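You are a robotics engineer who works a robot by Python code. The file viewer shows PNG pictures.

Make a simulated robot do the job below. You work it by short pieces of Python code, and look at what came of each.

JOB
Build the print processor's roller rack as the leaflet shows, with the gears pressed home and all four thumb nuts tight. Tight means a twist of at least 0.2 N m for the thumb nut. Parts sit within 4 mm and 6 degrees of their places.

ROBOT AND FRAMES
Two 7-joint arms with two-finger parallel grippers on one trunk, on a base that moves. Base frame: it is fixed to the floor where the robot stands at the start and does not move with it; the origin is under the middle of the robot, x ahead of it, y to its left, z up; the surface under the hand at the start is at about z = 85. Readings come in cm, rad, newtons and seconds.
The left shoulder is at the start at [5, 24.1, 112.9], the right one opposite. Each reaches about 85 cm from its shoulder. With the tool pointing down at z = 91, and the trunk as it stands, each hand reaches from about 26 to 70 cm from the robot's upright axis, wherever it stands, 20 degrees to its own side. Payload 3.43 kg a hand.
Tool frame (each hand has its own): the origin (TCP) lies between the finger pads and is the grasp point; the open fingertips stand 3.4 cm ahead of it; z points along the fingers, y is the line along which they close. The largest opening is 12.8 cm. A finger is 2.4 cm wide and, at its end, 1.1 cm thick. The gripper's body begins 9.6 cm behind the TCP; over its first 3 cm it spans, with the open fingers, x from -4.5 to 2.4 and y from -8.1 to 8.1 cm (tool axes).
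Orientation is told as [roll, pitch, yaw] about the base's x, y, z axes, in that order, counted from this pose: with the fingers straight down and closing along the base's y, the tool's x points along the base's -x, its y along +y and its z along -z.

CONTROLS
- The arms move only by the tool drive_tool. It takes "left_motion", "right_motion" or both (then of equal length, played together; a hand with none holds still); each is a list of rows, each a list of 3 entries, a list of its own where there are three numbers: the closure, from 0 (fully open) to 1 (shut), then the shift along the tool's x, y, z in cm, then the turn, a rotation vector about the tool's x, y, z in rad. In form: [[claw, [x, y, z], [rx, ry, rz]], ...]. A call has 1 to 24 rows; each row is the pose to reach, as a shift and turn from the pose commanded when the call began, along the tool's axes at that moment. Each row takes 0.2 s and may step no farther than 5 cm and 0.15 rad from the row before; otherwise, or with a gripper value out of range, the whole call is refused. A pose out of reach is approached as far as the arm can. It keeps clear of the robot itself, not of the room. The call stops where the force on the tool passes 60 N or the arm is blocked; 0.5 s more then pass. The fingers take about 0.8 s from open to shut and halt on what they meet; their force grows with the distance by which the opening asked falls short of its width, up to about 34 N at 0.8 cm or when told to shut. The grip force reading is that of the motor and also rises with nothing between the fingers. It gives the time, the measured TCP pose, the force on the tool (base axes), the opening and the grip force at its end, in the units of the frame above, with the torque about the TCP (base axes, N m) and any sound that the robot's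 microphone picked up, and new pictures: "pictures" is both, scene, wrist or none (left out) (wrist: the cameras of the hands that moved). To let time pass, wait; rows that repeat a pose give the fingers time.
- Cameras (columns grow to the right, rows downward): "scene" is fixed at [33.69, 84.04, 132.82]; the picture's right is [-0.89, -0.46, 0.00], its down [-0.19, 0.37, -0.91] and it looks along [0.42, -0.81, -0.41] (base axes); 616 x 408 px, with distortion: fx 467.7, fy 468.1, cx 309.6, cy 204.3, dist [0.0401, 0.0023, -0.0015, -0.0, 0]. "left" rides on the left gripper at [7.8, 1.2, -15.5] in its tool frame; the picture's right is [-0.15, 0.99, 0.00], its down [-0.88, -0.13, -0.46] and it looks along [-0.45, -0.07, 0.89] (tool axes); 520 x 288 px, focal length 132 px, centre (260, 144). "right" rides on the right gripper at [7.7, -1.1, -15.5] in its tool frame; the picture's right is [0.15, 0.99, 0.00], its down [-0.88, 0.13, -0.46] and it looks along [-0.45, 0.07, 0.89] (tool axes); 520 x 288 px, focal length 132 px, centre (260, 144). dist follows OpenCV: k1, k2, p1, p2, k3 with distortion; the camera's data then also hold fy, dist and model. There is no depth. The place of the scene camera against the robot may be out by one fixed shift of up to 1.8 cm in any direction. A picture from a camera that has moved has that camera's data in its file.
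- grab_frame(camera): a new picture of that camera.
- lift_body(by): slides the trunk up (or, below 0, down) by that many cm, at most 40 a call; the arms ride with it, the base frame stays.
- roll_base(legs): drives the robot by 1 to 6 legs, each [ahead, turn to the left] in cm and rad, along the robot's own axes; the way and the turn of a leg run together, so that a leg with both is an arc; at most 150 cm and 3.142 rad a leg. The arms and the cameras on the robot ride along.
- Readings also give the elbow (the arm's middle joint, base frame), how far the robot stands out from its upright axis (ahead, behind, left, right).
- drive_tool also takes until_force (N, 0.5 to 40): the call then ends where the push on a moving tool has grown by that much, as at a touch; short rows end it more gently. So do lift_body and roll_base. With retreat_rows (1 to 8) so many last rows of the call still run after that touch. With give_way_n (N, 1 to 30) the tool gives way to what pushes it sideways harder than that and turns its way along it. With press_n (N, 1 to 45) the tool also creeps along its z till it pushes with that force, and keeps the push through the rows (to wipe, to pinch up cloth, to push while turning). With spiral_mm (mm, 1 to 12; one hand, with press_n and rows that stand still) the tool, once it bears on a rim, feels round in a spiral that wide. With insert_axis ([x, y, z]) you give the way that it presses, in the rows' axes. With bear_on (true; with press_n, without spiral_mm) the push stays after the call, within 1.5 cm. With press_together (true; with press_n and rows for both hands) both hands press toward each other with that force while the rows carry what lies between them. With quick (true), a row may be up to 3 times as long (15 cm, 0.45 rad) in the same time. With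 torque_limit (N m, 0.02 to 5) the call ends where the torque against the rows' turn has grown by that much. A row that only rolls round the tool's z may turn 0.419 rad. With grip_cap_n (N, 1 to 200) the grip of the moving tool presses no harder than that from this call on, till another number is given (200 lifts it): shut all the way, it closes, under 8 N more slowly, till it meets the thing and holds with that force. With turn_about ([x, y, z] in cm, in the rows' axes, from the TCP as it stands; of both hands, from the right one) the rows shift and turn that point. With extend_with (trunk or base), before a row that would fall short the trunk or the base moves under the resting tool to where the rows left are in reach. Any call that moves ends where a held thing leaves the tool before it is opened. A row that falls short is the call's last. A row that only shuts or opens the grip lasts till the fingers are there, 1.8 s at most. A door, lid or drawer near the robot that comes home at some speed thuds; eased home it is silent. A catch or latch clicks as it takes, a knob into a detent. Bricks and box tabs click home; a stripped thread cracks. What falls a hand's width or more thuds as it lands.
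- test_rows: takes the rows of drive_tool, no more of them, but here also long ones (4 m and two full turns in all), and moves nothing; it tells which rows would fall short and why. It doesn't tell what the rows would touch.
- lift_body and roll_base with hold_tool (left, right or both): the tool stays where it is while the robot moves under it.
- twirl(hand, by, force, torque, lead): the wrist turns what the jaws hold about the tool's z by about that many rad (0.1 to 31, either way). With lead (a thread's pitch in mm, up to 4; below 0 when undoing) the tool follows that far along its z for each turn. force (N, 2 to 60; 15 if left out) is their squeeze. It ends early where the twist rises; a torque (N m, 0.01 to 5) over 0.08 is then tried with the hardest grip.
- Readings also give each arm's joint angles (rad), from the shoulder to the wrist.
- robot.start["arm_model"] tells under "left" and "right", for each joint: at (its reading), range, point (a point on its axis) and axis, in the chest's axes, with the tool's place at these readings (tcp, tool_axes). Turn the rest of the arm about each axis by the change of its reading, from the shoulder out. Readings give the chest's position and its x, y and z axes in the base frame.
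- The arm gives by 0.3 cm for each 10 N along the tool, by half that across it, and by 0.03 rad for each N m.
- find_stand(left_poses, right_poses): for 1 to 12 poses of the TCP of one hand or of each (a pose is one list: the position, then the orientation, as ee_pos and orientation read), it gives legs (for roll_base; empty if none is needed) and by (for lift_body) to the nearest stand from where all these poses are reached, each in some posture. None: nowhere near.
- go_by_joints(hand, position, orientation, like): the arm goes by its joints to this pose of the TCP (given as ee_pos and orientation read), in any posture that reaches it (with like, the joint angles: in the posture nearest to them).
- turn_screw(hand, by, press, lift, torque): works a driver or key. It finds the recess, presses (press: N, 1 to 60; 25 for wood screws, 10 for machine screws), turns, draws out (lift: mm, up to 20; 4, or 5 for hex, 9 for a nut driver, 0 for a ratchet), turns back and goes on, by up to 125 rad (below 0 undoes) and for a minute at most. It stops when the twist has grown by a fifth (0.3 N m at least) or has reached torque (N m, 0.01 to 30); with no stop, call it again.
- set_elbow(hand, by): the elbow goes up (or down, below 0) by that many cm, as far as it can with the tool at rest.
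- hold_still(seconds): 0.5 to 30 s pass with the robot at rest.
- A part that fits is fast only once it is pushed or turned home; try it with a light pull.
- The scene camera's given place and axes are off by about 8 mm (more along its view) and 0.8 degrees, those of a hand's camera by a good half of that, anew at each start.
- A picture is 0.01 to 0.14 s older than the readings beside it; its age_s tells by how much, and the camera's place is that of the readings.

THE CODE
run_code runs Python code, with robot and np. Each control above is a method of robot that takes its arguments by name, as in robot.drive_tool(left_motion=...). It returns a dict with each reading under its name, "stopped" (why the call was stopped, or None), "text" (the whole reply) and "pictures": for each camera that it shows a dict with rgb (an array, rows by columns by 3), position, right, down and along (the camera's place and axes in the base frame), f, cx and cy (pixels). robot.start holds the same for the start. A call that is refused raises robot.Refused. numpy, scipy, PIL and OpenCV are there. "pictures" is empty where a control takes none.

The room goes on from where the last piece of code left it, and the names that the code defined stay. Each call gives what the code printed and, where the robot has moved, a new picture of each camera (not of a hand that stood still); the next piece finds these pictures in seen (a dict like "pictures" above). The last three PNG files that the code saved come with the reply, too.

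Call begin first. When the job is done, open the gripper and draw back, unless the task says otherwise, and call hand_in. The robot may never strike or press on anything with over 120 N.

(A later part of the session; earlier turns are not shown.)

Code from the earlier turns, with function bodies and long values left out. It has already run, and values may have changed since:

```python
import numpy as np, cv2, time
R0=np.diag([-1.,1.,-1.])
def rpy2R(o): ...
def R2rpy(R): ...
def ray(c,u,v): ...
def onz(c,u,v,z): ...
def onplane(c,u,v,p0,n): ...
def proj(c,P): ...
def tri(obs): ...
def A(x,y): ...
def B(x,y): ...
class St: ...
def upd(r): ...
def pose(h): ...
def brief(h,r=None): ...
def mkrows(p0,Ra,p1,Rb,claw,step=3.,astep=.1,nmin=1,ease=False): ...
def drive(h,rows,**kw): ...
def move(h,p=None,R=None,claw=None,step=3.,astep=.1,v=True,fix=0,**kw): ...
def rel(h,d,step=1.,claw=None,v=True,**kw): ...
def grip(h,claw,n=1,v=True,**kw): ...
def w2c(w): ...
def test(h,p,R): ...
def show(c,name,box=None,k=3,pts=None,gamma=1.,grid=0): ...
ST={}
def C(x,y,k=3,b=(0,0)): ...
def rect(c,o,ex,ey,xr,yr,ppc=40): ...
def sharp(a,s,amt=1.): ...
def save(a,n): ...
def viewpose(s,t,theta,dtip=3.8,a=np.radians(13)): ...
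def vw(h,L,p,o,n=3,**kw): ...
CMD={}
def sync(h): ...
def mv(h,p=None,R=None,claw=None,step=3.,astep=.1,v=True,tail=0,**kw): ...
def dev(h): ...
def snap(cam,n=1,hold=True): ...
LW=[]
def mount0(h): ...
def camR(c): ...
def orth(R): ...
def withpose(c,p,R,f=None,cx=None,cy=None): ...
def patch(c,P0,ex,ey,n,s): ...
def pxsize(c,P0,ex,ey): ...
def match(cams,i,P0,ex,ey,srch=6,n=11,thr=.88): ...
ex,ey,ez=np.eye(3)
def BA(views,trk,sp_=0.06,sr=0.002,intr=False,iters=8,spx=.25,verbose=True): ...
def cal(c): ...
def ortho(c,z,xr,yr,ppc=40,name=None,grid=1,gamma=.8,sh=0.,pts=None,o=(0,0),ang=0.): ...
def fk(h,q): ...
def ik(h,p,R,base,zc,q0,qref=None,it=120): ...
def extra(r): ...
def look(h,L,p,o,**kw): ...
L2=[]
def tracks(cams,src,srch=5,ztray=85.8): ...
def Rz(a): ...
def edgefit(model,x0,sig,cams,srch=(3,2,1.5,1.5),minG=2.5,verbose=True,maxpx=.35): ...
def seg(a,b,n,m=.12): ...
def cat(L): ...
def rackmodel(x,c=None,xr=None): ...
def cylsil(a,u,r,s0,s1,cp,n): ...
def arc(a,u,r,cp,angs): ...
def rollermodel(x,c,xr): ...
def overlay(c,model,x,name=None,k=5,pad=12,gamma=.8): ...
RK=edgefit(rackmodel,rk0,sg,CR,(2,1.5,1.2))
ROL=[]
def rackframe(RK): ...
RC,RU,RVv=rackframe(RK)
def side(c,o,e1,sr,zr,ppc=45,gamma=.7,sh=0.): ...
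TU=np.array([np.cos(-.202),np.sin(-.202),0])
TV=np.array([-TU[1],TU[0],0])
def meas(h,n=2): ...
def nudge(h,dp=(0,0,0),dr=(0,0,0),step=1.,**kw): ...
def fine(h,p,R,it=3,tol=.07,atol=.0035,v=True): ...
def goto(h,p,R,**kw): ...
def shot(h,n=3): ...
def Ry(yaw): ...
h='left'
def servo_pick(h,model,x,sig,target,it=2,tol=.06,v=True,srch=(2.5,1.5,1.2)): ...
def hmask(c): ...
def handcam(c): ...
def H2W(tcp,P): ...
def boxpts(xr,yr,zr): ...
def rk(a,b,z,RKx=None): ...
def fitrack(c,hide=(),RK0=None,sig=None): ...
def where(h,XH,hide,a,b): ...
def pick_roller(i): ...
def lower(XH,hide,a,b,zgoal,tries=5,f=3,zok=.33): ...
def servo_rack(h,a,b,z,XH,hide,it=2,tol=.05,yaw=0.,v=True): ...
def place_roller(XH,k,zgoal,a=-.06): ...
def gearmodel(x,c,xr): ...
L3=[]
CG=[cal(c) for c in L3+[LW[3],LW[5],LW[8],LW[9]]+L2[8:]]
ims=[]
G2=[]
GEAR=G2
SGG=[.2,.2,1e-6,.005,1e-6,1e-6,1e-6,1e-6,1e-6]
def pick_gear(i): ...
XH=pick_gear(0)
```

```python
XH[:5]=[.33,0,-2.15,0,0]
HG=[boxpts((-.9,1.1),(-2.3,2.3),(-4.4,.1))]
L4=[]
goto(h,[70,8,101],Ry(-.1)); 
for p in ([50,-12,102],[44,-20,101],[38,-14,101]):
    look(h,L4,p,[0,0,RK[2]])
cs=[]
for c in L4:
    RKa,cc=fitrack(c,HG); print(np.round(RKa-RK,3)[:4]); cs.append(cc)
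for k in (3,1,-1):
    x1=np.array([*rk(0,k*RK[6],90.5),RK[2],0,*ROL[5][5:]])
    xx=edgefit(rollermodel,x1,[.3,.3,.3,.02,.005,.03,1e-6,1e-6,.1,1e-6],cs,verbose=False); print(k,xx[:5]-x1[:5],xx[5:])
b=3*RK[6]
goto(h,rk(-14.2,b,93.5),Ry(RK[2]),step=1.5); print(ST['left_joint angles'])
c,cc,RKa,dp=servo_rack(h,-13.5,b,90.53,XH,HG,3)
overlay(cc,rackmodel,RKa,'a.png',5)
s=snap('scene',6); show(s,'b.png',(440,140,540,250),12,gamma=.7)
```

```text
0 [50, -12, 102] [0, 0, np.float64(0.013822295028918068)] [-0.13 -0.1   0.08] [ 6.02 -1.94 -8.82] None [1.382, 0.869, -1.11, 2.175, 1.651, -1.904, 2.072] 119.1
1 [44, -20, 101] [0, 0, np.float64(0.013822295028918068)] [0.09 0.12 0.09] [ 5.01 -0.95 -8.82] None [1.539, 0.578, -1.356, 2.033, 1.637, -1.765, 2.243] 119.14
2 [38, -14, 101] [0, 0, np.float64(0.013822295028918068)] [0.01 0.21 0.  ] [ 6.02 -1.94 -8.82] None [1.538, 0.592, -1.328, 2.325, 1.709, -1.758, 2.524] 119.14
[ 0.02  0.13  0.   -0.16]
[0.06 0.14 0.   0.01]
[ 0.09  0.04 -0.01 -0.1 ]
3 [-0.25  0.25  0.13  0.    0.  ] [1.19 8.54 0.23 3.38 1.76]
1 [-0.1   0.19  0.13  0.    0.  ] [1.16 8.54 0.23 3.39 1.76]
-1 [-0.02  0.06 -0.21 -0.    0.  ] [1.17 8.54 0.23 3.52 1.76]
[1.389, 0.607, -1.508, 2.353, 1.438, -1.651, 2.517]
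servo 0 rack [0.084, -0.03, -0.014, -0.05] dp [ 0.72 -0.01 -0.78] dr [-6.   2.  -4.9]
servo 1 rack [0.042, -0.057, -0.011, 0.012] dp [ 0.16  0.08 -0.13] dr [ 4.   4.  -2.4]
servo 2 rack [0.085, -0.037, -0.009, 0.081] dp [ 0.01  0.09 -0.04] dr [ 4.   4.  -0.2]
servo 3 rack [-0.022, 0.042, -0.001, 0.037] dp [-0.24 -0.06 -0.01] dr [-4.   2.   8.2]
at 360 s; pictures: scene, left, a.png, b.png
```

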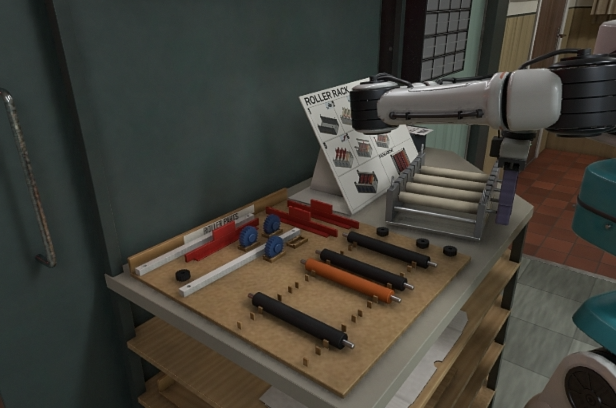

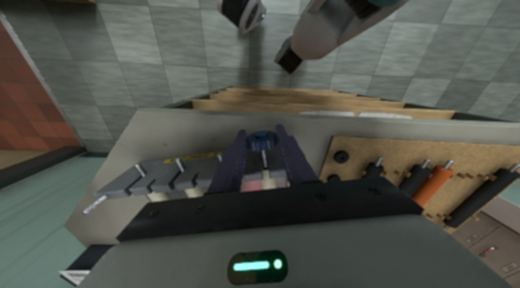

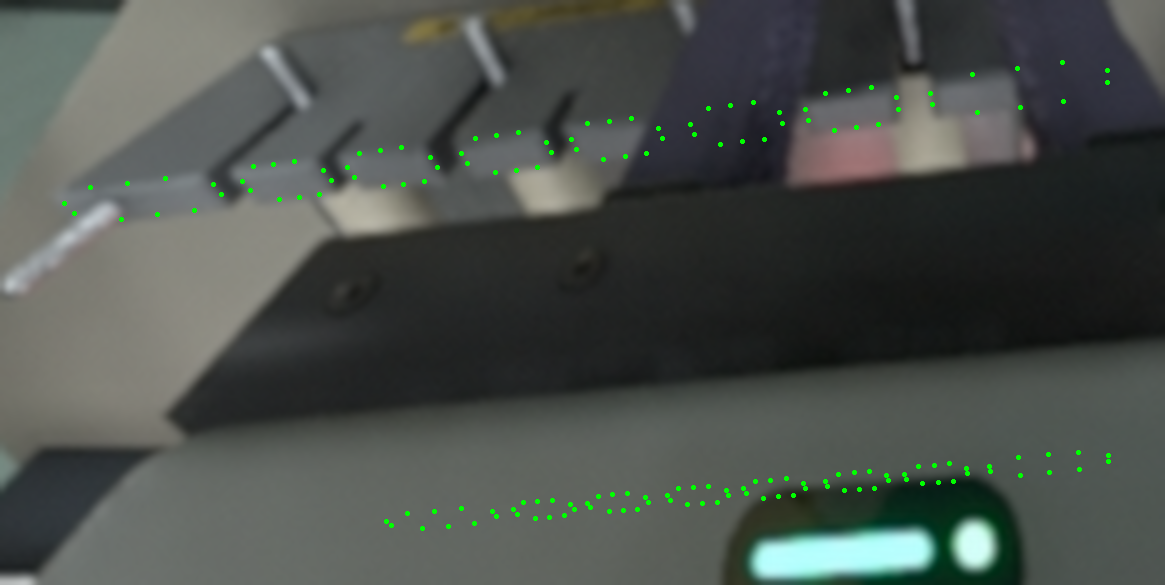

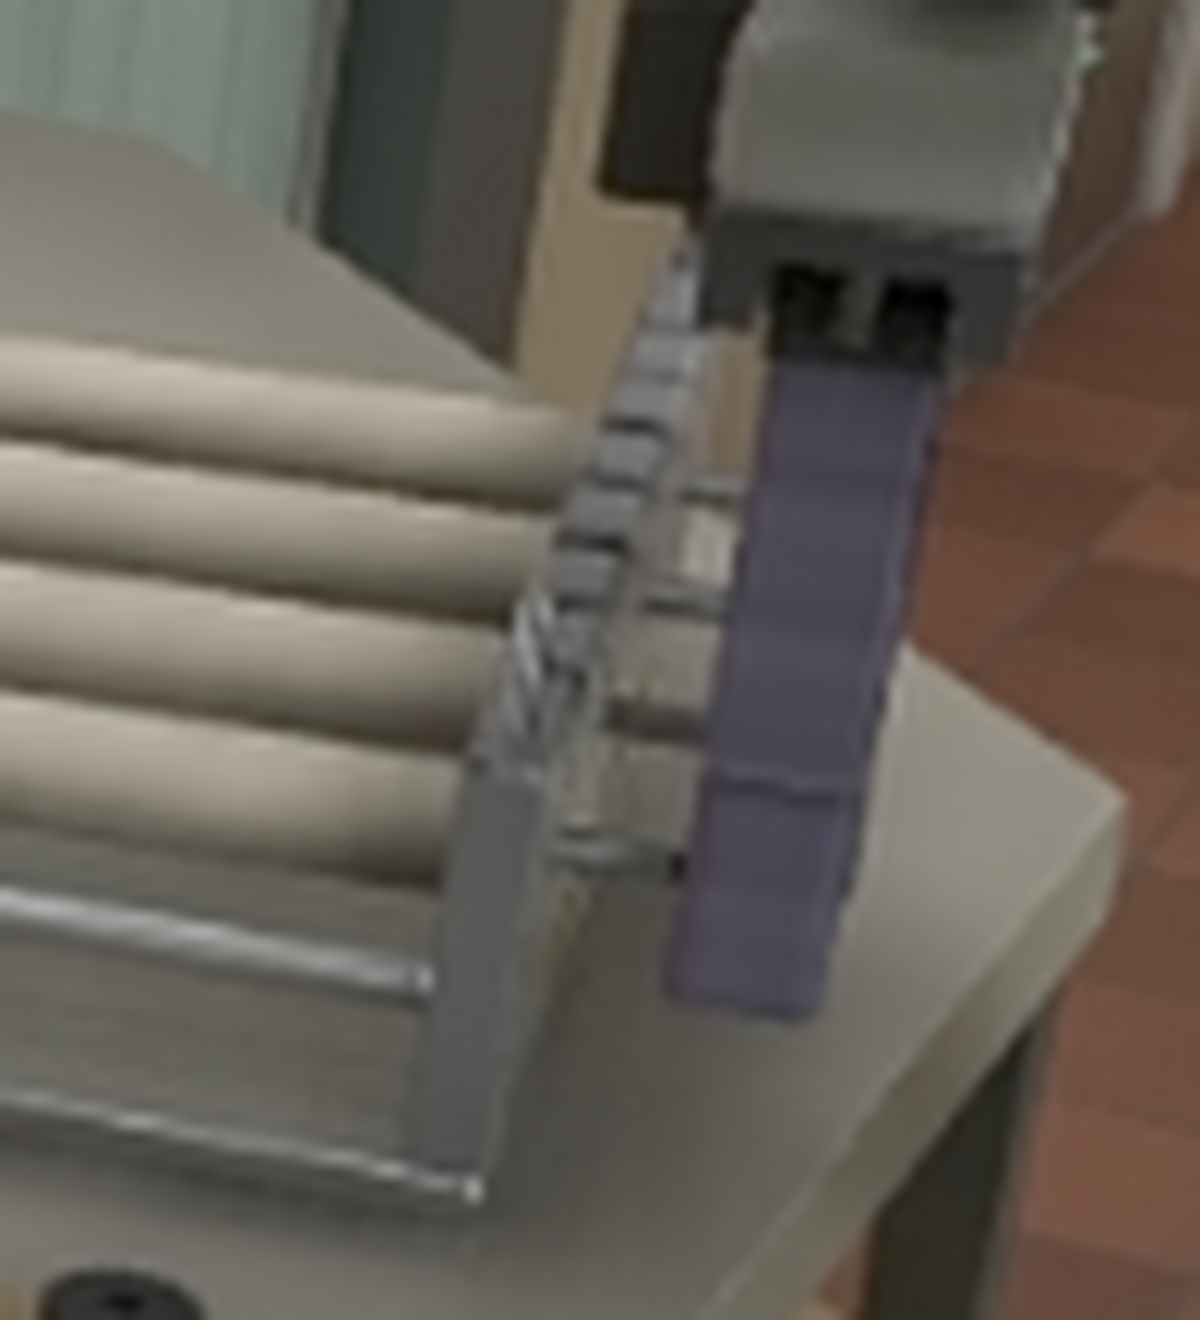

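```python
SGK=[.2,.2,.003,.12]+[1e-6]*6
def whereR(XH,hide,b=0,n=1):
    c=shot(h); RKa,cc=fitrack(c,hide); P=H2W(c['tcp'],XH[:3]); C_,U,Vv=rackframe(RKa); d=np.array([(P-C_)@U,(P-C_)@Vv-b,P[2]-(RKa[3]-RK[3])])
    C0,U0,V0=rackframe(RK); d0=np.array([(P-C0)@U0,(P-C0)@V0-b,P[2]])
    print('rack',np.round((RKa-RK)[:4],3).tolist(),'part(cam)',np.round(d,2),'part(read)',np.round(d0,2),'ori',np.round(R2rpy(c['tcp'][1])*1e3),'F',ST[h+'_wrist_force'],'T',ST[h+'_torque']); return c,d
c,d=whereR(XH,HG,b)
r=nudge(h,RU*1.6,step=.08,until_force=4,v=True)
c,d=whereR(XH,HG,b); show(c,'a.png',(200,110,330,200),10,gamma=.6)
```

```text
rack [0.001, 0.019, -0.002, 0.031] part(cam) [-13.31   0.05  90.55] part(read) [-13.28   0.1   90.58] ori [ 4. -2.  5.] F [-0.4, 0.4, 0.4] T [-0.01, 0.0, 0.0]
left pos [ 40.14 -13.74  92.66] ori [0.007, -0.001, 0.005] F [-0.8, -0.3, -1.2] T [0.01, -0.03, -0.02] w 4.22 gf 34.0 stop None t 365.5
rack [0.121, 0.122, 0.0, 0.034] part(cam) [-11.54  -0.05  90.49] part(read) [-11.42   0.07  90.52] ori [ 5. -1.  6.] F [-1.0, -0.2, -0.4] T [0.02, 0.02, -0.01]
at 367 s; pictures: scene, left, a.png
```

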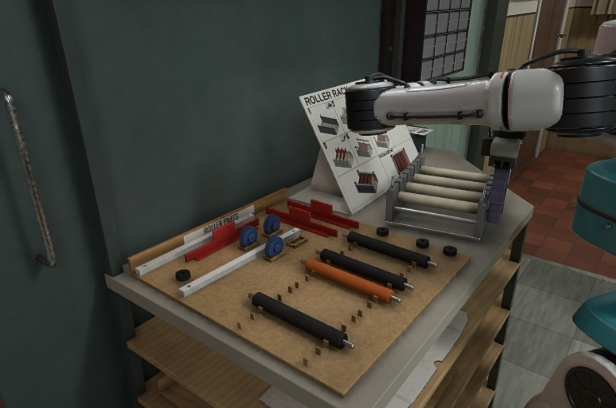

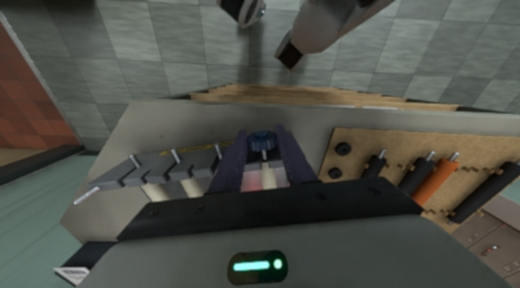

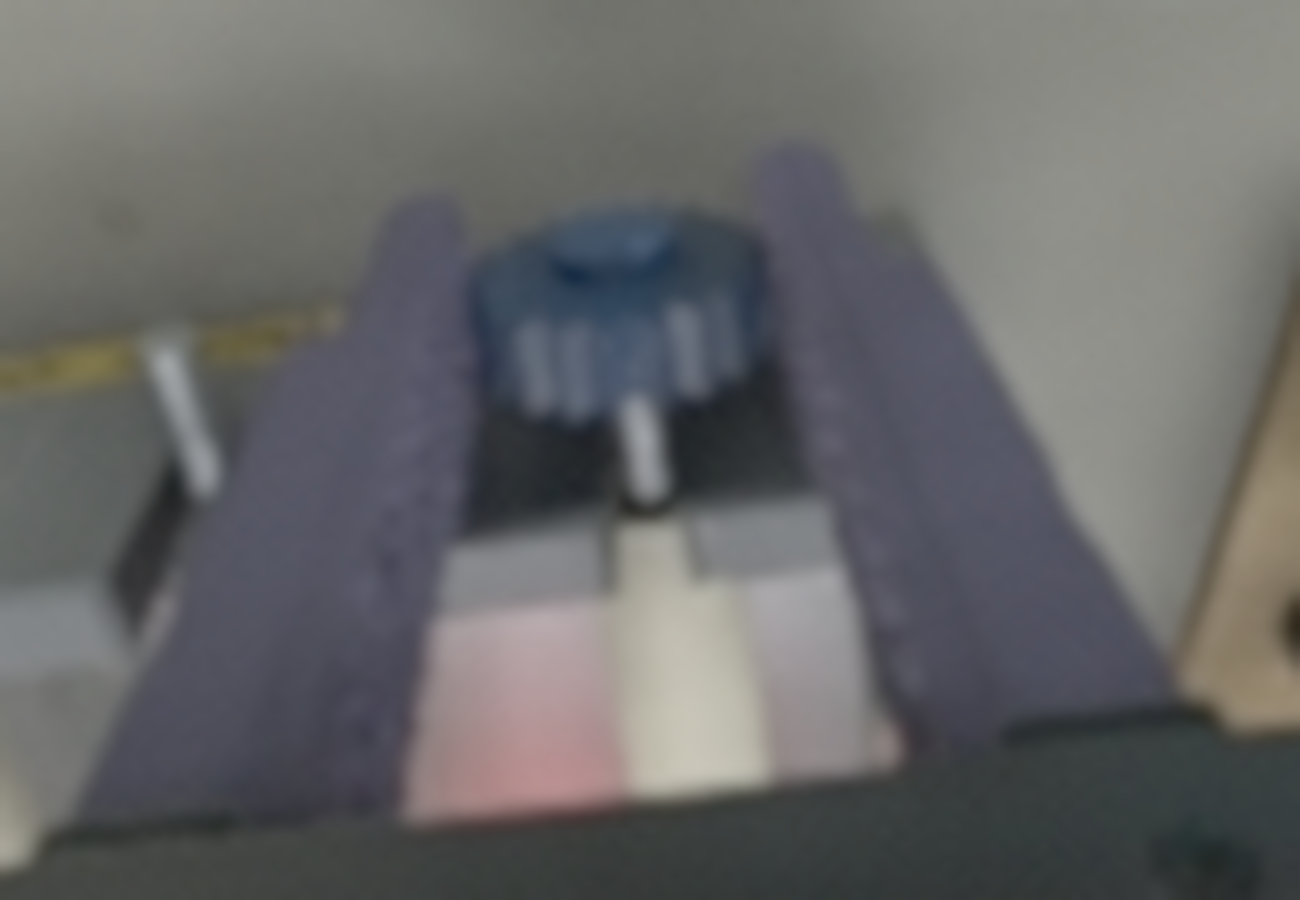

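```python
r=nudge(h,RU*.42,step=.03,until_force=6,v=True)
c,d=whereR(XH,HG,b); show(c,'a.png',(200,110,330,200),10,gamma=.6)
s=snap('scene',6); show(s,'b.png',(440,140,540,250),10,gamma=.7)
```

```text
>> heard: snap | stopped in row 14 (left hand): the force on the tool changed by as much as was asked; the commanded pose now lies on the row's line, as far along as the tool got
left pos [ 40.26 -13.78  92.57] ori [0.004, 0.003, 0.01] F [0.2, -0.3, -0.8] T [-0.02, -0.06, 0.1] w 4.22 gf 34.0 stop stopped in row 14 (left hand): the force on the tool changed by as much as was asked; the commanded pose now lies on the row's line, as far along as the tool got t 370.1
rack [0.047, 0.012, -0.001, -0.016] part(cam) [-11.39   0.01  90.44] part(read) [-11.33   0.03  90.42] ori [0. 3. 8.] F [-2.1, -2.2, -0.7] T [-0.07, -0.03, 0.08]
at 371 s; pictures: scene, a.png, b.png
```

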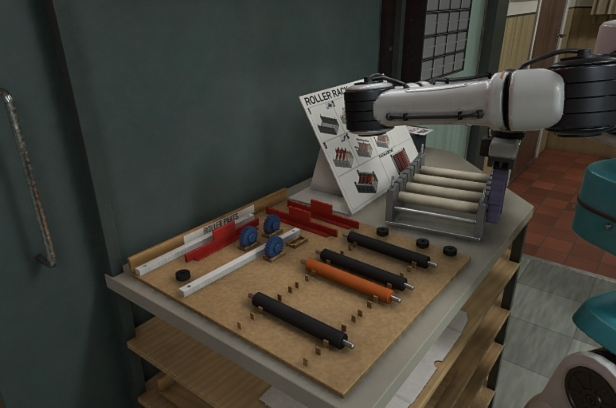

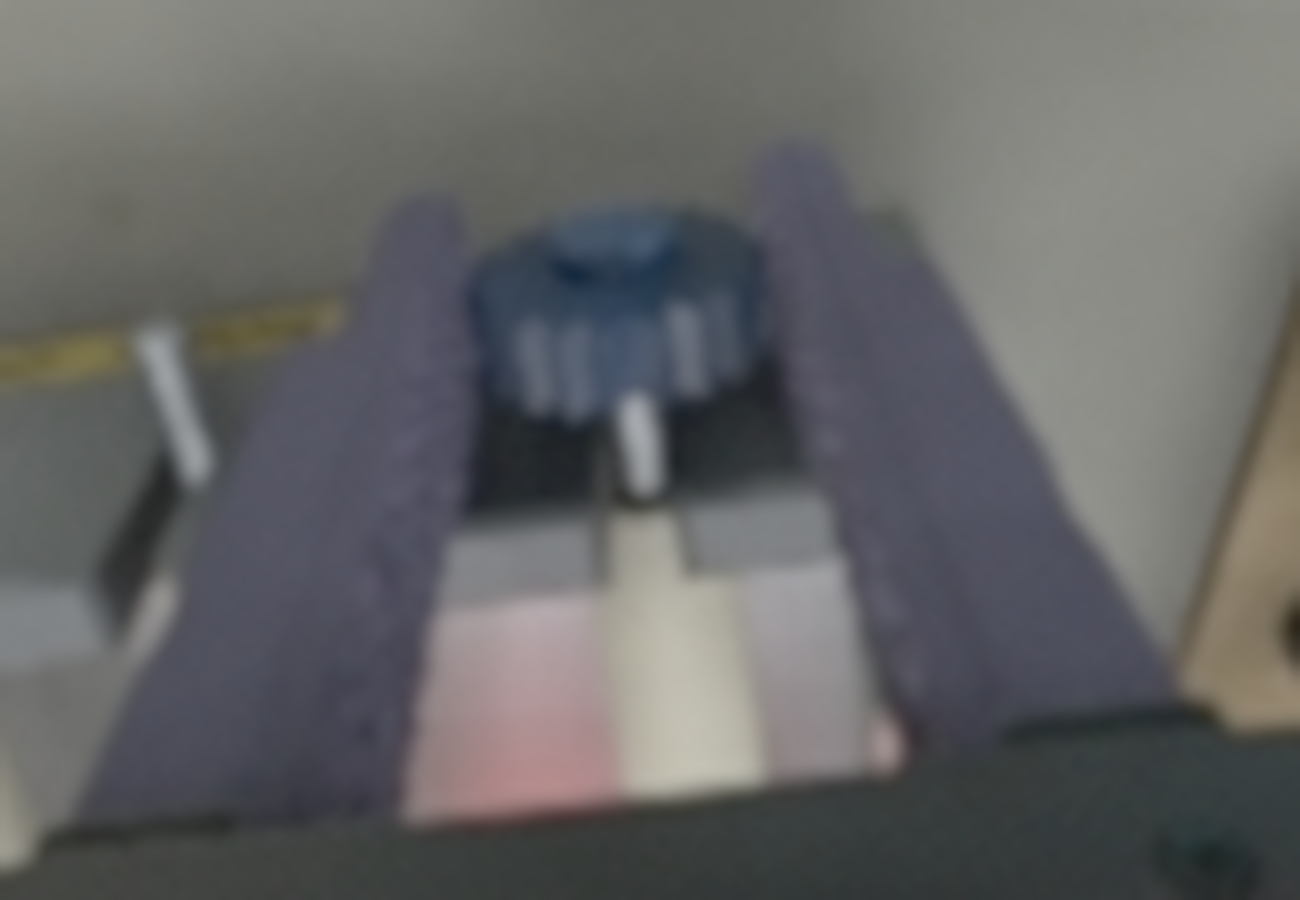

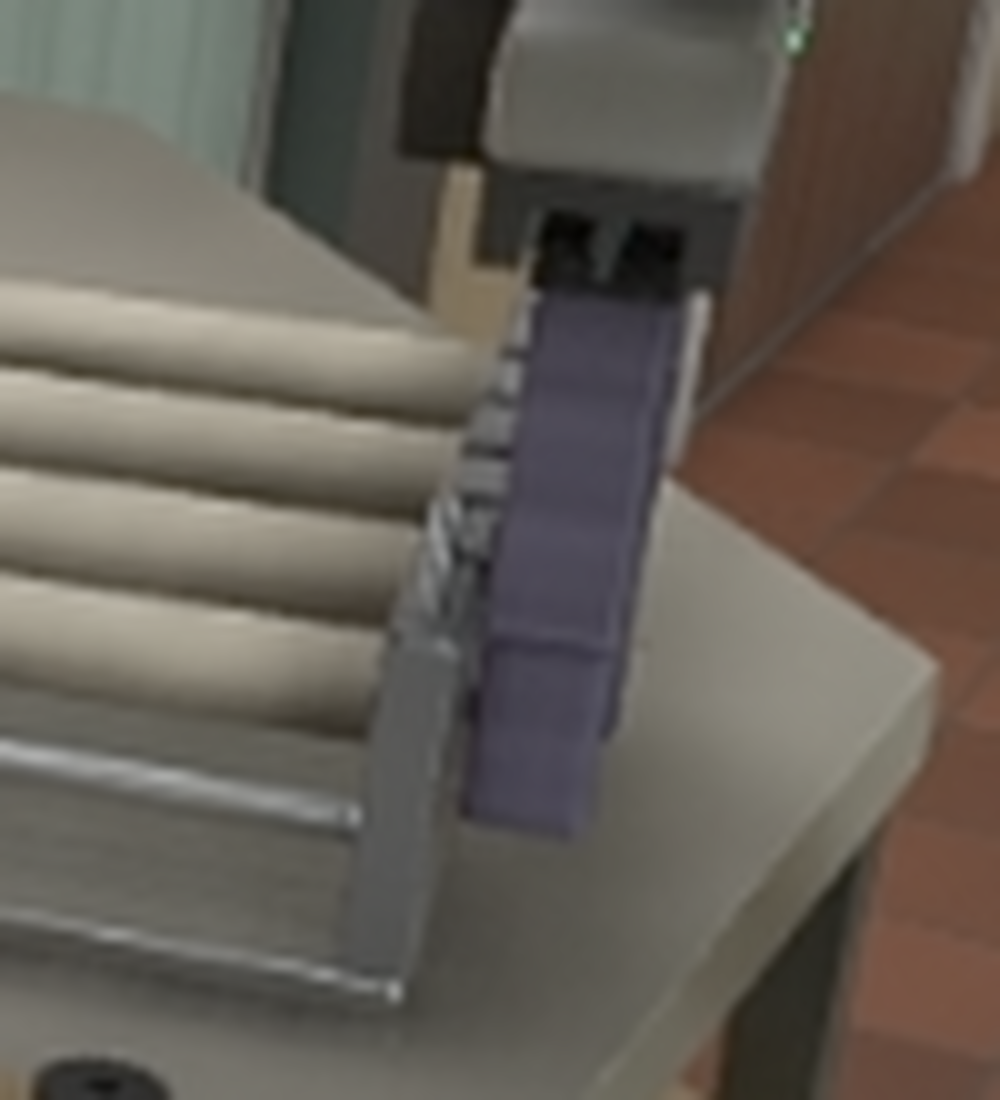

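```python
r=nudge(h,RU*.3,step=.04,until_force=9,v=True)
c,d=whereR(XH,HG,b)
r=nudge(h,-RU*.9,step=.05,until_force=5,v=True)
c,d=whereR(XH,HG,b)
```

```text
left pos [ 40.2  -13.81  92.75] ori [0.0, 0.005, 0.009] F [-7.7, -2.3, -0.6] T [-0.04, 0.05, 0.1] w 4.22 gf 34.5 stop None t 373.0
rack [0.037, -0.014, 0.001, 0.021] part(cam) [-11.43   0.02  90.58] part(read) [-11.4   0.   90.6] ori [0. 6. 9.] F [-8.8, -3.3, -1.2] T [-0.04, 0.01, 0.14]
left pos [ 39.93 -13.73  92.58] ori [0.004, 0.0, 0.009] F [3.3, 0.2, 0.1] T [-0.03, -0.01, 0.07] w 4.22 gf 33.3 stop None t 377.8
rack [0.037, 0.09, -0.002, -0.022] part(cam) [-11.71  -0.02  90.45] part(read) [-11.65   0.09  90.43] ori [4. 0. 9.] F [3.9, -1.1, -0.2] T [-0.01, -0.04, 0.04]
at 379 s; pictures: scene
```

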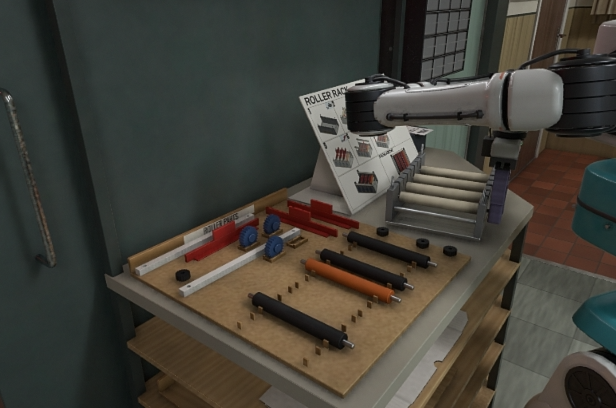

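```python
r=nudge(h,RU*.3,step=.1,v=True)
grip(h,w2c(5.2),n=3)
nudge(h,-RU*.3+ez*8,step=1.5,v=True)
goto(h,rk(-4,b-2,101),Ry(RK[2]))
c=shot(h); RKa,cc=fitrack(c); print(np.round(RKa-RK,3)[:4])
g0=np.array([*rk(-11.55,b,90.5),RK[2],0,*GEAR[0][5:]])
g=edgefit(gearmodel,g0,[.3,.3,.03,.03,.02,1e-6,.03,.05,.05],[cc]); print(g[:5]-g0[:5]); overlay(cc,gearmodel,g,'a.png',10,pad=40)
s=snap('scene',6); show(s,'b.png',(440,140,540,250),10,gamma=.7)
```

```text
left pos [ 39.94 -13.69  92.57] ori [0.002, 0.002, 0.008] F [-0.1, -0.2, 0.3] T [-0.04, -0.12, 0.1] w 4.22 gf 34.0 stop None t 379.6
left pos [ 39.98 -13.69  92.56] ori [0.004, 0.002, 0.008] F [0.6, -0.4, -0.8] T [0.04, -0.01, 0.0] w 5.23 gf 0.2 stop None t 380.9
left pos [ 39.67 -13.65 100.76] ori [0.002, 0.002, 0.008] F [-0.3, -0.4, -0.2] T [-0.05, 0.01, 0.03] w 5.23 gf 0.0 stop None t 382.5
[0.12 0.04 0.   0.09]
n 32 med 0.1 x [40.257, -13.732, 90.501, 0.018, -0.002, 2.124, 0.579, 1.028, 0.443]
[-0.11  0.08  0.    0.   -0.  ]
at 385 s; pictures: scene, left, a.png, b.png
```

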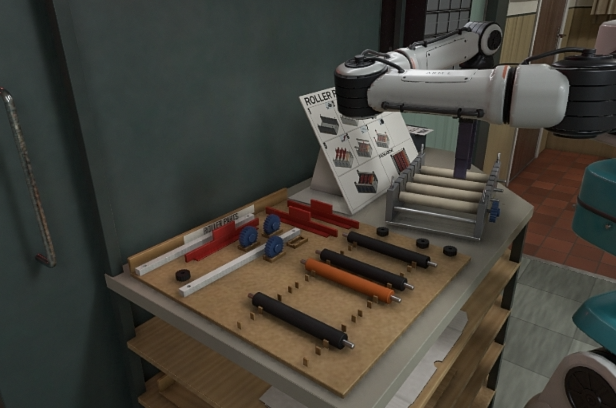

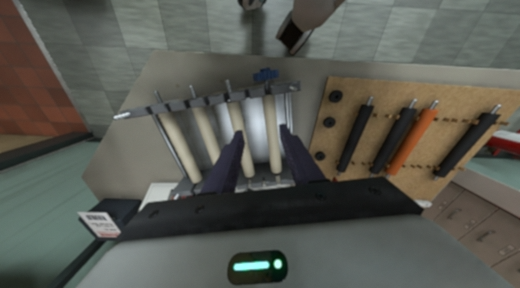

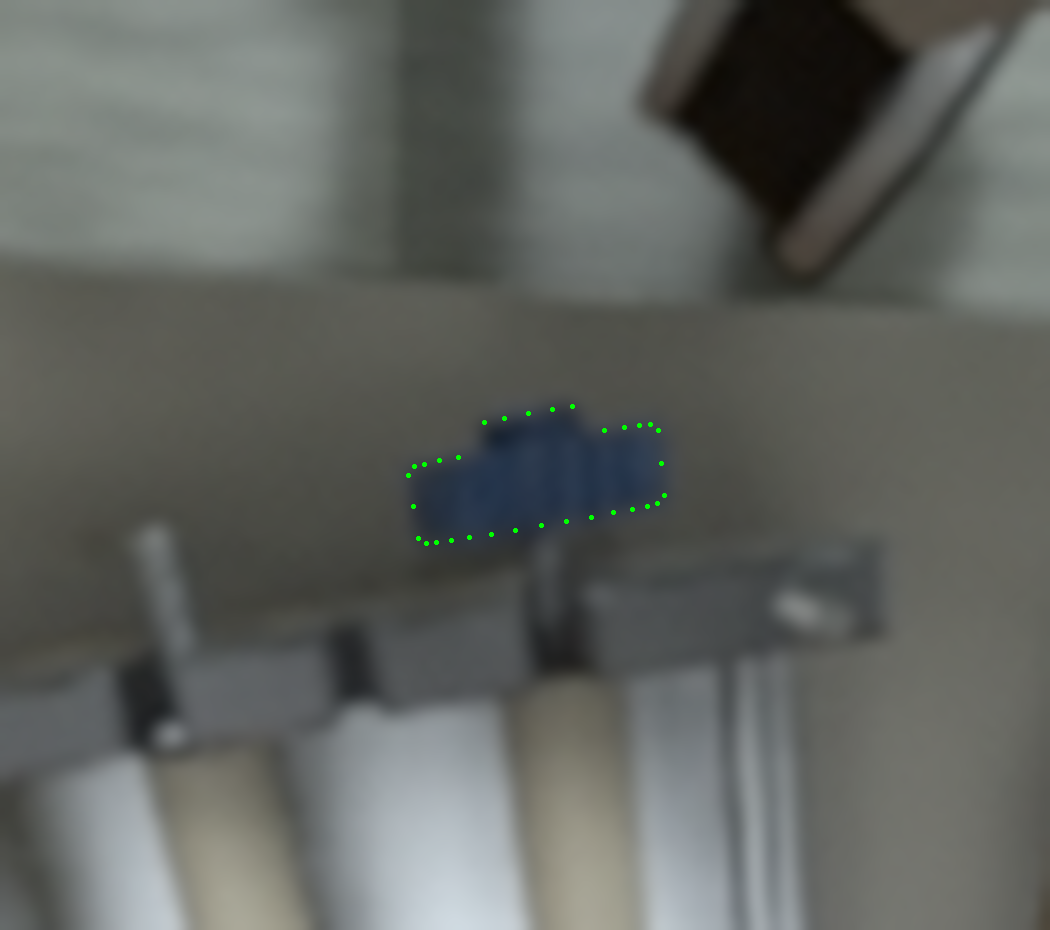

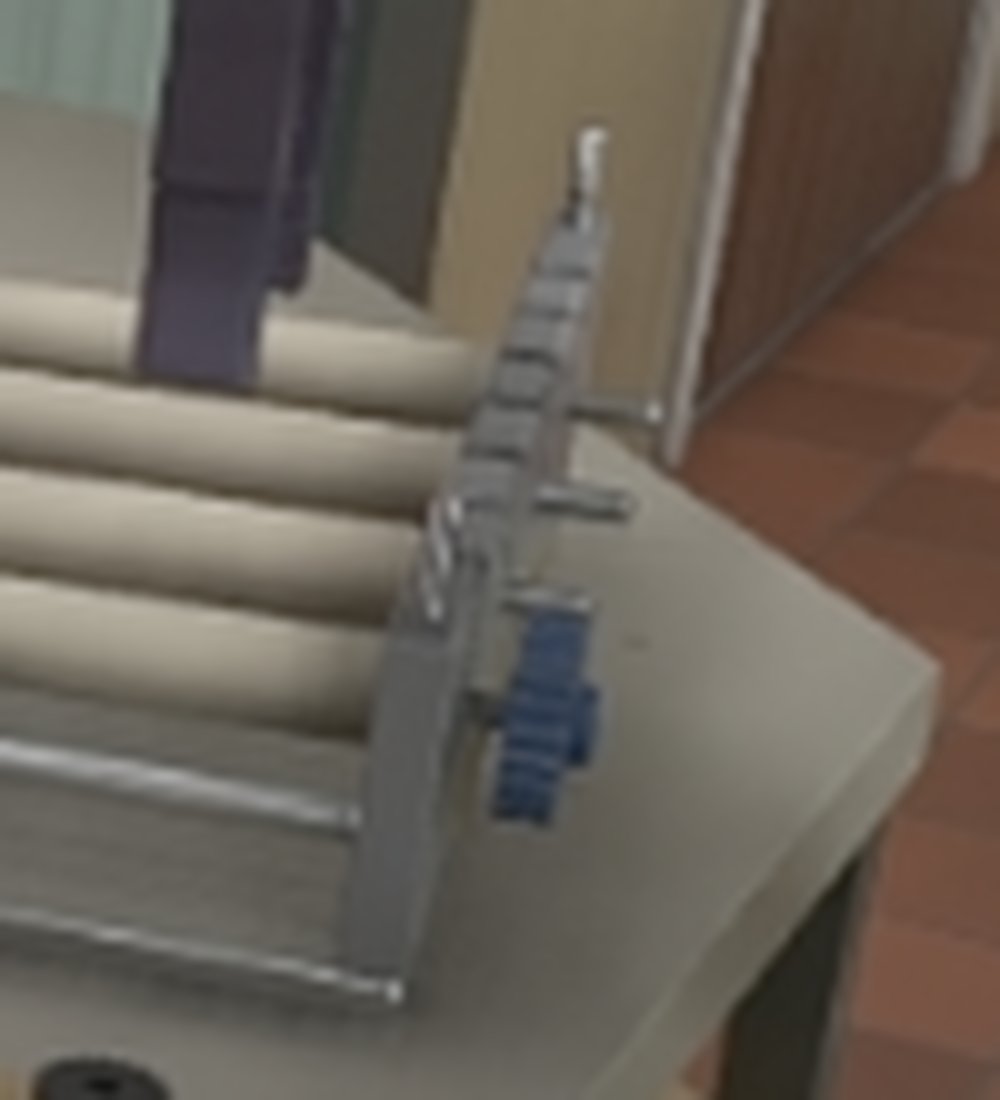

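```python
def put_gear(XH,k):
    b=k*RK[6]
    goto(h,[*CMD[h][0][:2],101],CMD[h][1])
    goto(h,[56,-2,103],Ry(-.1))
    goto(h,rk(-14.3,b,103),Ry(RK[2]))
    goto(h,rk(-14.0,b,92.9),Ry(RK[2]),step=1.5)
    c,cc,RKa,dp=servo_rack(h,-13.5,b,90.53,XH,HG,3,tol=.09)
    assert np.abs(dp[1:]).max()<.2
    r=nudge(h,RU*(1.65+dp@RU)+[0,dp[1]*.7,dp[2]*.7],step=.08,until_force=4,v=True)
    c,d=whereR(XH,HG,b)
    if d[0]<-12.05: raise RuntimeError('not in the bore')
    snapd='snap' in r['text']
    for i in range(4):
        if snapd: break
        r=nudge(h,RU*.45,step=.03,until_force=7,v=True); snapd='snap' in r['text']
        c,d=whereR(XH,HG,b)
        if ST[h+'_wrist_force'][0]<-11: break
    if not snapd: raise RuntimeError('no snap')
    finish_gear(XH,k)
def finish_gear(XH,k):
    b=k*RK[6]
    f=ST[h+'_wrist_force'][0]
    if f>-7: r=nudge(h,RU*(8+f)/18,step=.04,until_force=9); c,d=whereR(XH,HG,b)
    r=nudge(h,-RU*.9,step=.05,until_force=14); c,d=whereR(XH,HG,b)
    r=nudge(h,RU*.33,step=.1); c,d=whereR(XH,HG,b)
    grip(h,w2c(5.0),n=3,v=False)
    nudge(h,-RU*.2+ez*8,step=1.5)
    goto(h,rk(-4,b,101),Ry(RK[2]))
    c=shot(h); RKa,cc=fitrack(c); print(np.round(RKa-RK,3)[:4])
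    g0=np.array([*rk(-11.6,b,90.5,RKa),RK[2],0,*GEAR[0][5:]])
    g=edgefit(gearmodel,g0,[.3,.3,.03,.03,.02,1e-6,.03,.05,.05],[cc],verbose=False); print('gear off',g[:5]-g0[:5]); overlay(cc,gearmodel,g,'a.png',6,pad=70)
XH=pick_gear(1); XH[:5]=[(XH[0]+.38)/2,0,-2.15,0,0]; put_gear(XH,1)
```

```text
servo 0 fit-x [-0.088, 0.041, 0.0, 0.0] dp [-0.24  0.08 -0.08] dr [4.2 5.3 5. ]
servo 1 fit-x [-0.038, -0.022, 0.0, -0.0] dp [ 0.01  0.03 -0.17] dr [1.2 5.9 5. ]
servo 2 fit-x [-0.022, 0.058, 0.0, -0.0] dp [ 0.07 -0.04  0.02] dr [-3.7  1.8 -4. ]
left pos [76.12 16.09 90.11] ori [0.004, -0.001, -0.198] F [-0.3, -0.3, 0.1] T [0.02, -0.02, -0.03] w 5.44 gf 0.1 stop None t 396.0
left pos [76.15 16.1  90.12] ori [0.002, 0.002, -0.2] F [-0.2, 0.2, 0.1] T [0.0, 0.0, 0.0] w 4.23 gf 34.3 stop None t 397.2
tcp [76.14 16.11 90.12]
gear in hand by tray pose [ 0.57 -0.08 -2.14]
left pos [76.13 16.11 95.07] ori [0.002, 0.002, -0.2] F [-0.2, 0.0, -0.3] T [0.02, 0.03, -0.01] w 4.23 gf 34.5 stop None t 400.0
n 15 med 0.34 x [0.475, 0.015, -2.179, -0.01, -0.004, 2.137, 0.605, 1.039, 0.389]
servo 0 rack [-0.048, 0.129, -0.002, -0.044] dp [ 0.04 -0.02 -0.45] dr [ 2.   3.  -0.5]
servo 1 rack [-0.013, 0.04, -0.0, -0.04] dp [ 0.02 -0.   -0.07] dr [2.  3.  1.8]
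left pos [ 39.63 -20.32  92.45] ori [-0.003, -0.003, 0.016] F [-1.3, 0.2, 0.3] T [0.0, 0.02, 0.0] w 4.23 gf 33.8 stop None t 415.6
rack [0.055, 0.005, -0.001, -0.101] part(cam) [-12.     0.07  90.39] part(read) [-11.94   0.09  90.29] ori [-4. -4. 12.] F [-0.1, -0.4, -1.2] T [0.02, 0.0, -0.03]
left pos [ 40.08 -20.35  92.55] ori [-0.004, -0.004, 0.012] F [-0.2, -0.3, -1.9] T [-0.01, 0.01, 0.01] w 4.23 gf 33.7 stop None t 419.9
rack [0.012, 0.076, -0.0, -0.032] part(cam) [-11.5   -0.04  90.44] part(read) [-11.49   0.04  90.41] ori [-4. -4. 12.] F [0.0, 0.1, -0.9] T [0.03, 0.02, 0.01]
  >> heard: snap | stopped in row 8 (left hand): the force on the tool changed by as much as was asked; the commanded pose now lies on the row's line, as far along as the tool got
left pos [ 39.98 -20.4   92.61] ori [-0.002, 0.004, 0.015] F [-1.1, 0.2, -0.1] T [0.0, -0.04, 0.02] w 4.23 gf 34.0 stop stopped in row 8 (left hand): the force on the tool changed by as much as was asked; the commanded pose now lies on the row's line, as far along as the tool got t 423.1
rack [0.011, 0.112, -0.0, 0.041] part(cam) [-11.52  -0.07  90.36] part(read) [-11.51   0.05  90.4 ] ori [ 3. -0. 13.] F [-1.0, 1.0, -1.8] T [0.02, 0.1, 0.25]
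rack [0.055, 0.026, -0.001, -0.065] part(cam) [-11.54   0.03  90.55] part(read) [-11.48   0.07  90.49] ori [-6.  7.  8.] F [-8.0, -2.3, -1.3] T [-0.03, 0.23, 0.16]
rack [0.039, 0.063, -0.001, -0.032] part(cam) [-11.88  -0.02  90.44] part(read) [-11.83   0.06  90.41] ori [-1. -3. 14.] F [4.6, 0.1, -1.6] T [0.02, 0.11, 0.03]
rack [0.084, 0.057, -0.001, -0.031] part(cam) [-11.77   0.02  90.52] part(read) [-11.69   0.09  90.49] ori [-2.  1. 11.] F [-0.1, -1.6, -1.5] T [-0.05, 0.18, 0.03]
[-0.02  0.01  0.   -0.  ]
gear off [-0.08  0.04  0.    0.    0.  ]
at 439 s; pictures: scene, left, b.png, a.png
```

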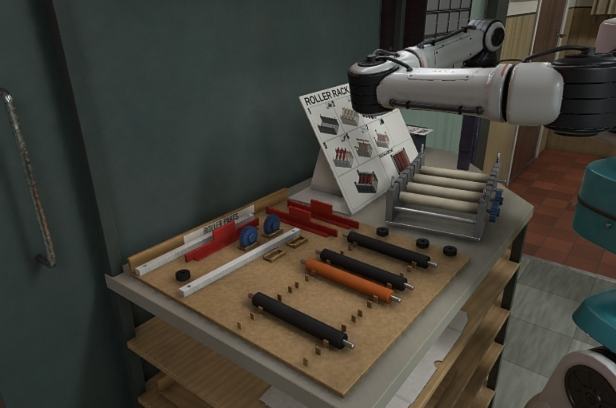

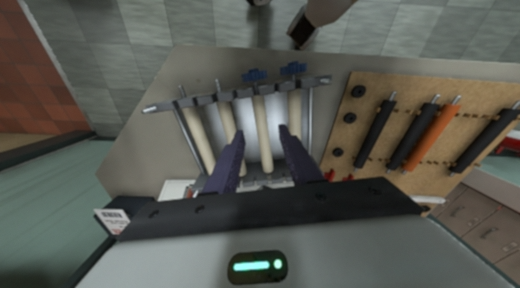

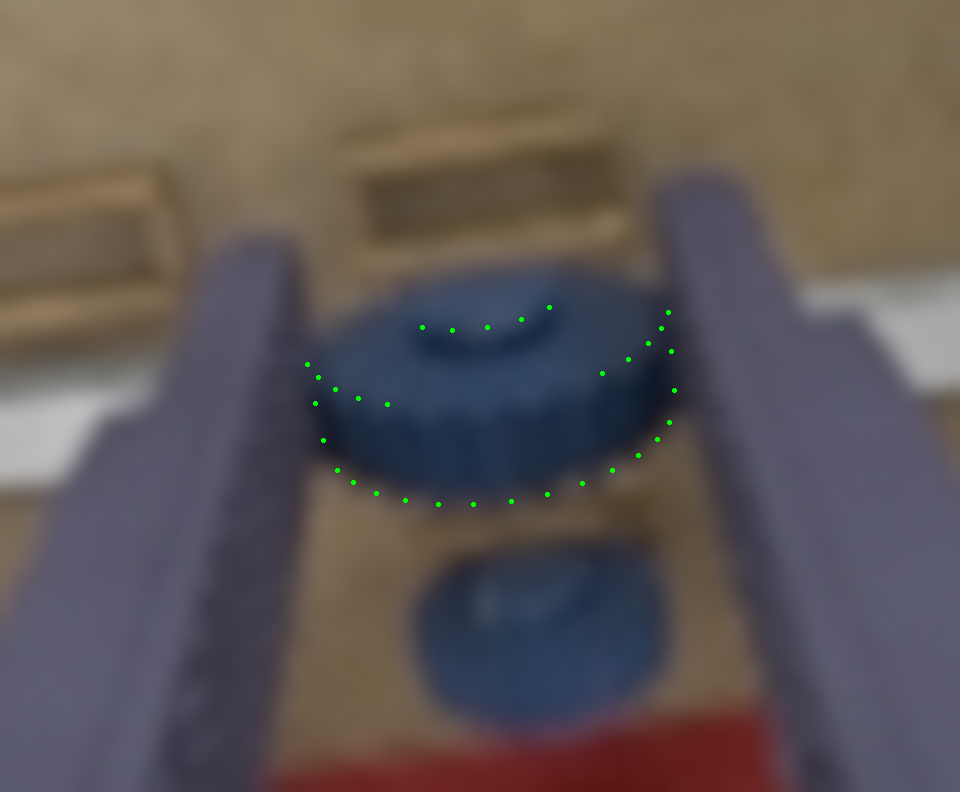

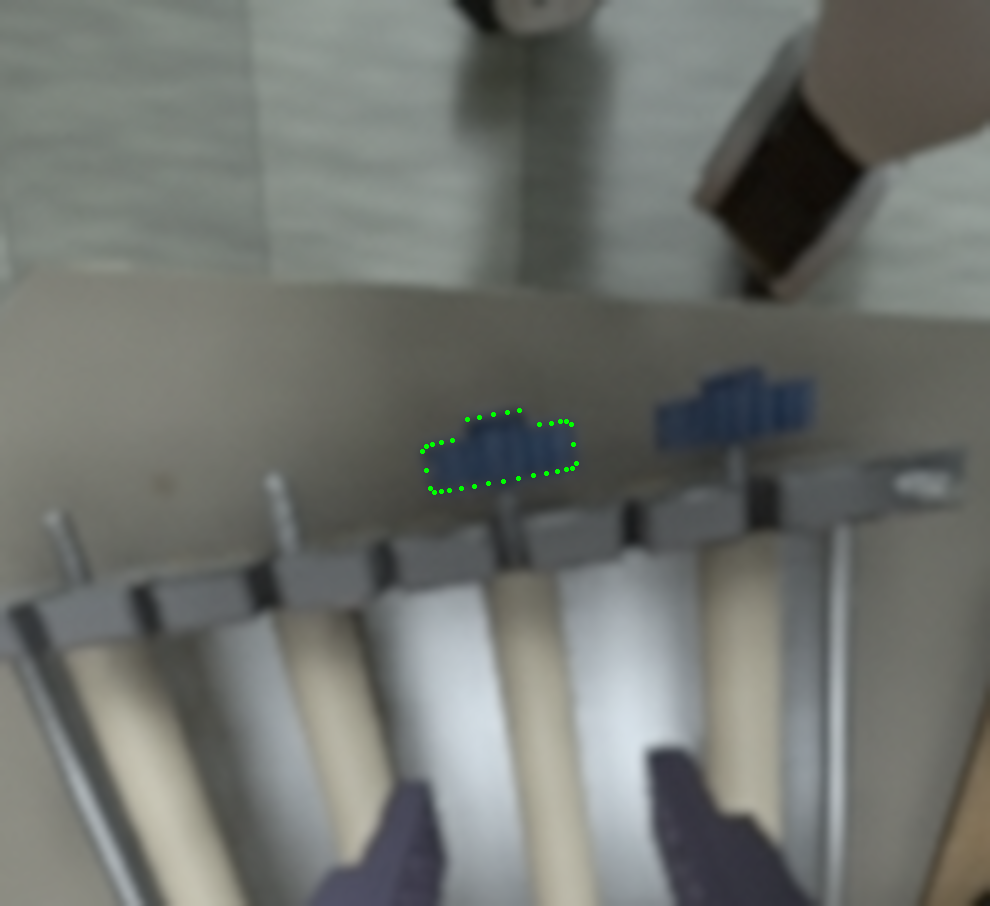

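```python
XH=pick_gear(2); XH[:5]=[XH[0],0,-2.12,0,0]; put_gear(XH,-1)
```

```text
servo 0 fit-x [-0.146, 0.031, 0.0, -0.001] dp [-0.3   0.1  -0.16] dr [-2.1  9.6  6. ]
servo 1 fit-x [-0.051, -0.013, 0.0, -0.001] dp [-0.1   0.07 -0.12] dr [ 1.4  1.8 -2. ]
servo 2 fit-x [-0.095, 0.029, 0.0, -0.001] dp [ 0.03  0.02 -0.02] dr [ 1.4  1.8 -1. ]
left pos [81.59  7.88 90.12] ori [0.0, -0.002, -0.201] F [0.0, -0.3, -0.7] T [0.0, -0.03, -0.03] w 5.43 gf 0.0 stop None t 450.7
left pos [81.59  7.87 90.12] ori [0.001, -0.002, -0.205] F [-1.3, 0.1, 0.4] T [0.01, 0.01, -0.01] w 4.23 gf 34.3 stop None t 451.9
tcp [81.59  7.87 90.12]
gear in hand by tray pose [ 0.53 -0.06 -2.05]
left pos [81.4   7.76 95.13] ori [-0.001, -0.002, -0.205] F [-0.6, 0.7, 0.2] T [0.02, -0.03, 0.0] w 4.23 gf 33.8 stop None t 454.7
n 15 med 0.24 x [0.421, 0.012, -2.084, -0.007, 0.011, 2.139, 0.557, 0.913, 0.366]
servo 0 rack [-0.068, 0.102, 0.0, -0.126] dp [-0.07 -0.05 -0.37] dr [ 1.9  8.  10.2]
servo 1 rack [-0.081, 0.071, 0.001, -0.002] dp [-0.14 -0.05 -0.06] dr [-4.1  5.9  0.8]
servo 2 rack [0.057, 0.096, 0.001, 0.04] dp [ 0.05  0.06 -0.06] dr [-6.1  4.9 -0.3]
left pos [ 39.74 -27.05  92.49] ori [0.006, -0.003, 0.015] F [0.0, 0.8, -0.5] T [0.02, 0.03, -0.03] w 4.23 gf 34.1 stop None t 472.2
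rack [0.041, -0.01, 0.001, -0.098] part(cam) [-11.97  -0.01  90.46] part(read) [-11.92  -0.04  90.36] ori [ 6. -5. 16.] F [-0.6, -0.8, 0.2] T [-0.04, 0.0, 0.0]
left pos [ 40.06 -26.88  92.6 ] ori [0.004, -0.003, 0.015] F [-0.2, -1.4, 0.3] T [-0.02, 0.0, 0.03] w 4.23 gf 33.7 stop None t 476.4
rack [0.005, 0.088, 0.001, 0.036] part(cam) [-11.61   0.04  90.44] part(read) [-11.6    0.12  90.48] ori [ 6. -3. 15.] F [-0.2, -2.1, -0.1] T [0.0, 0.0, -0.02]
  >> heard: snap
left pos [ 40.12 -26.9   92.47] ori [-0.001, -0.001, 0.012] F [-6.1, -1.9, -0.3] T [0.03, -0.03, 0.05] w 4.23 gf 33.6 stop None t 480.6
rack [-0.068, 0.097, 0.0, -0.113] part(cam) [-11.49  -0.01  90.46] part(read) [-11.55   0.09  90.35] ori [-1. -1. 12.] F [-5.4, -1.8, -0.6] T [0.03, 0.0, 0.03]
rack [-0.079, 0.086, 0.0, -0.109] part(cam) [-11.47  -0.    90.46] part(read) [-11.55   0.09  90.35] ori [-1.  1. 11.] F [-8.5, -0.1, -1.2] T [0.01, -0.03, 0.12]
rack [0.001, 0.109, -0.0, 0.038] part(cam) [-11.79  -0.02  90.47] part(read) [-11.79   0.09  90.51] ori [ 0. -3. 15.] F [2.2, 0.4, 1.1] T [0.02, 0.02, -0.02]
rack [-0.151, -0.072, 0.002, 0.039] part(cam) [-11.57   0.01  90.46] part(read) [-11.72  -0.07  90.5 ] ori [-2. -1. 13.] F [-0.8, -1.3, 0.0] T [-0.02, 0.06, -0.02]
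[0.05 0.1  0.   0.04]
gear off [ 0.14  0.04  0.   -0.01 -0.01]
at 495 s; pictures: scene, left, b.png, a.png
```

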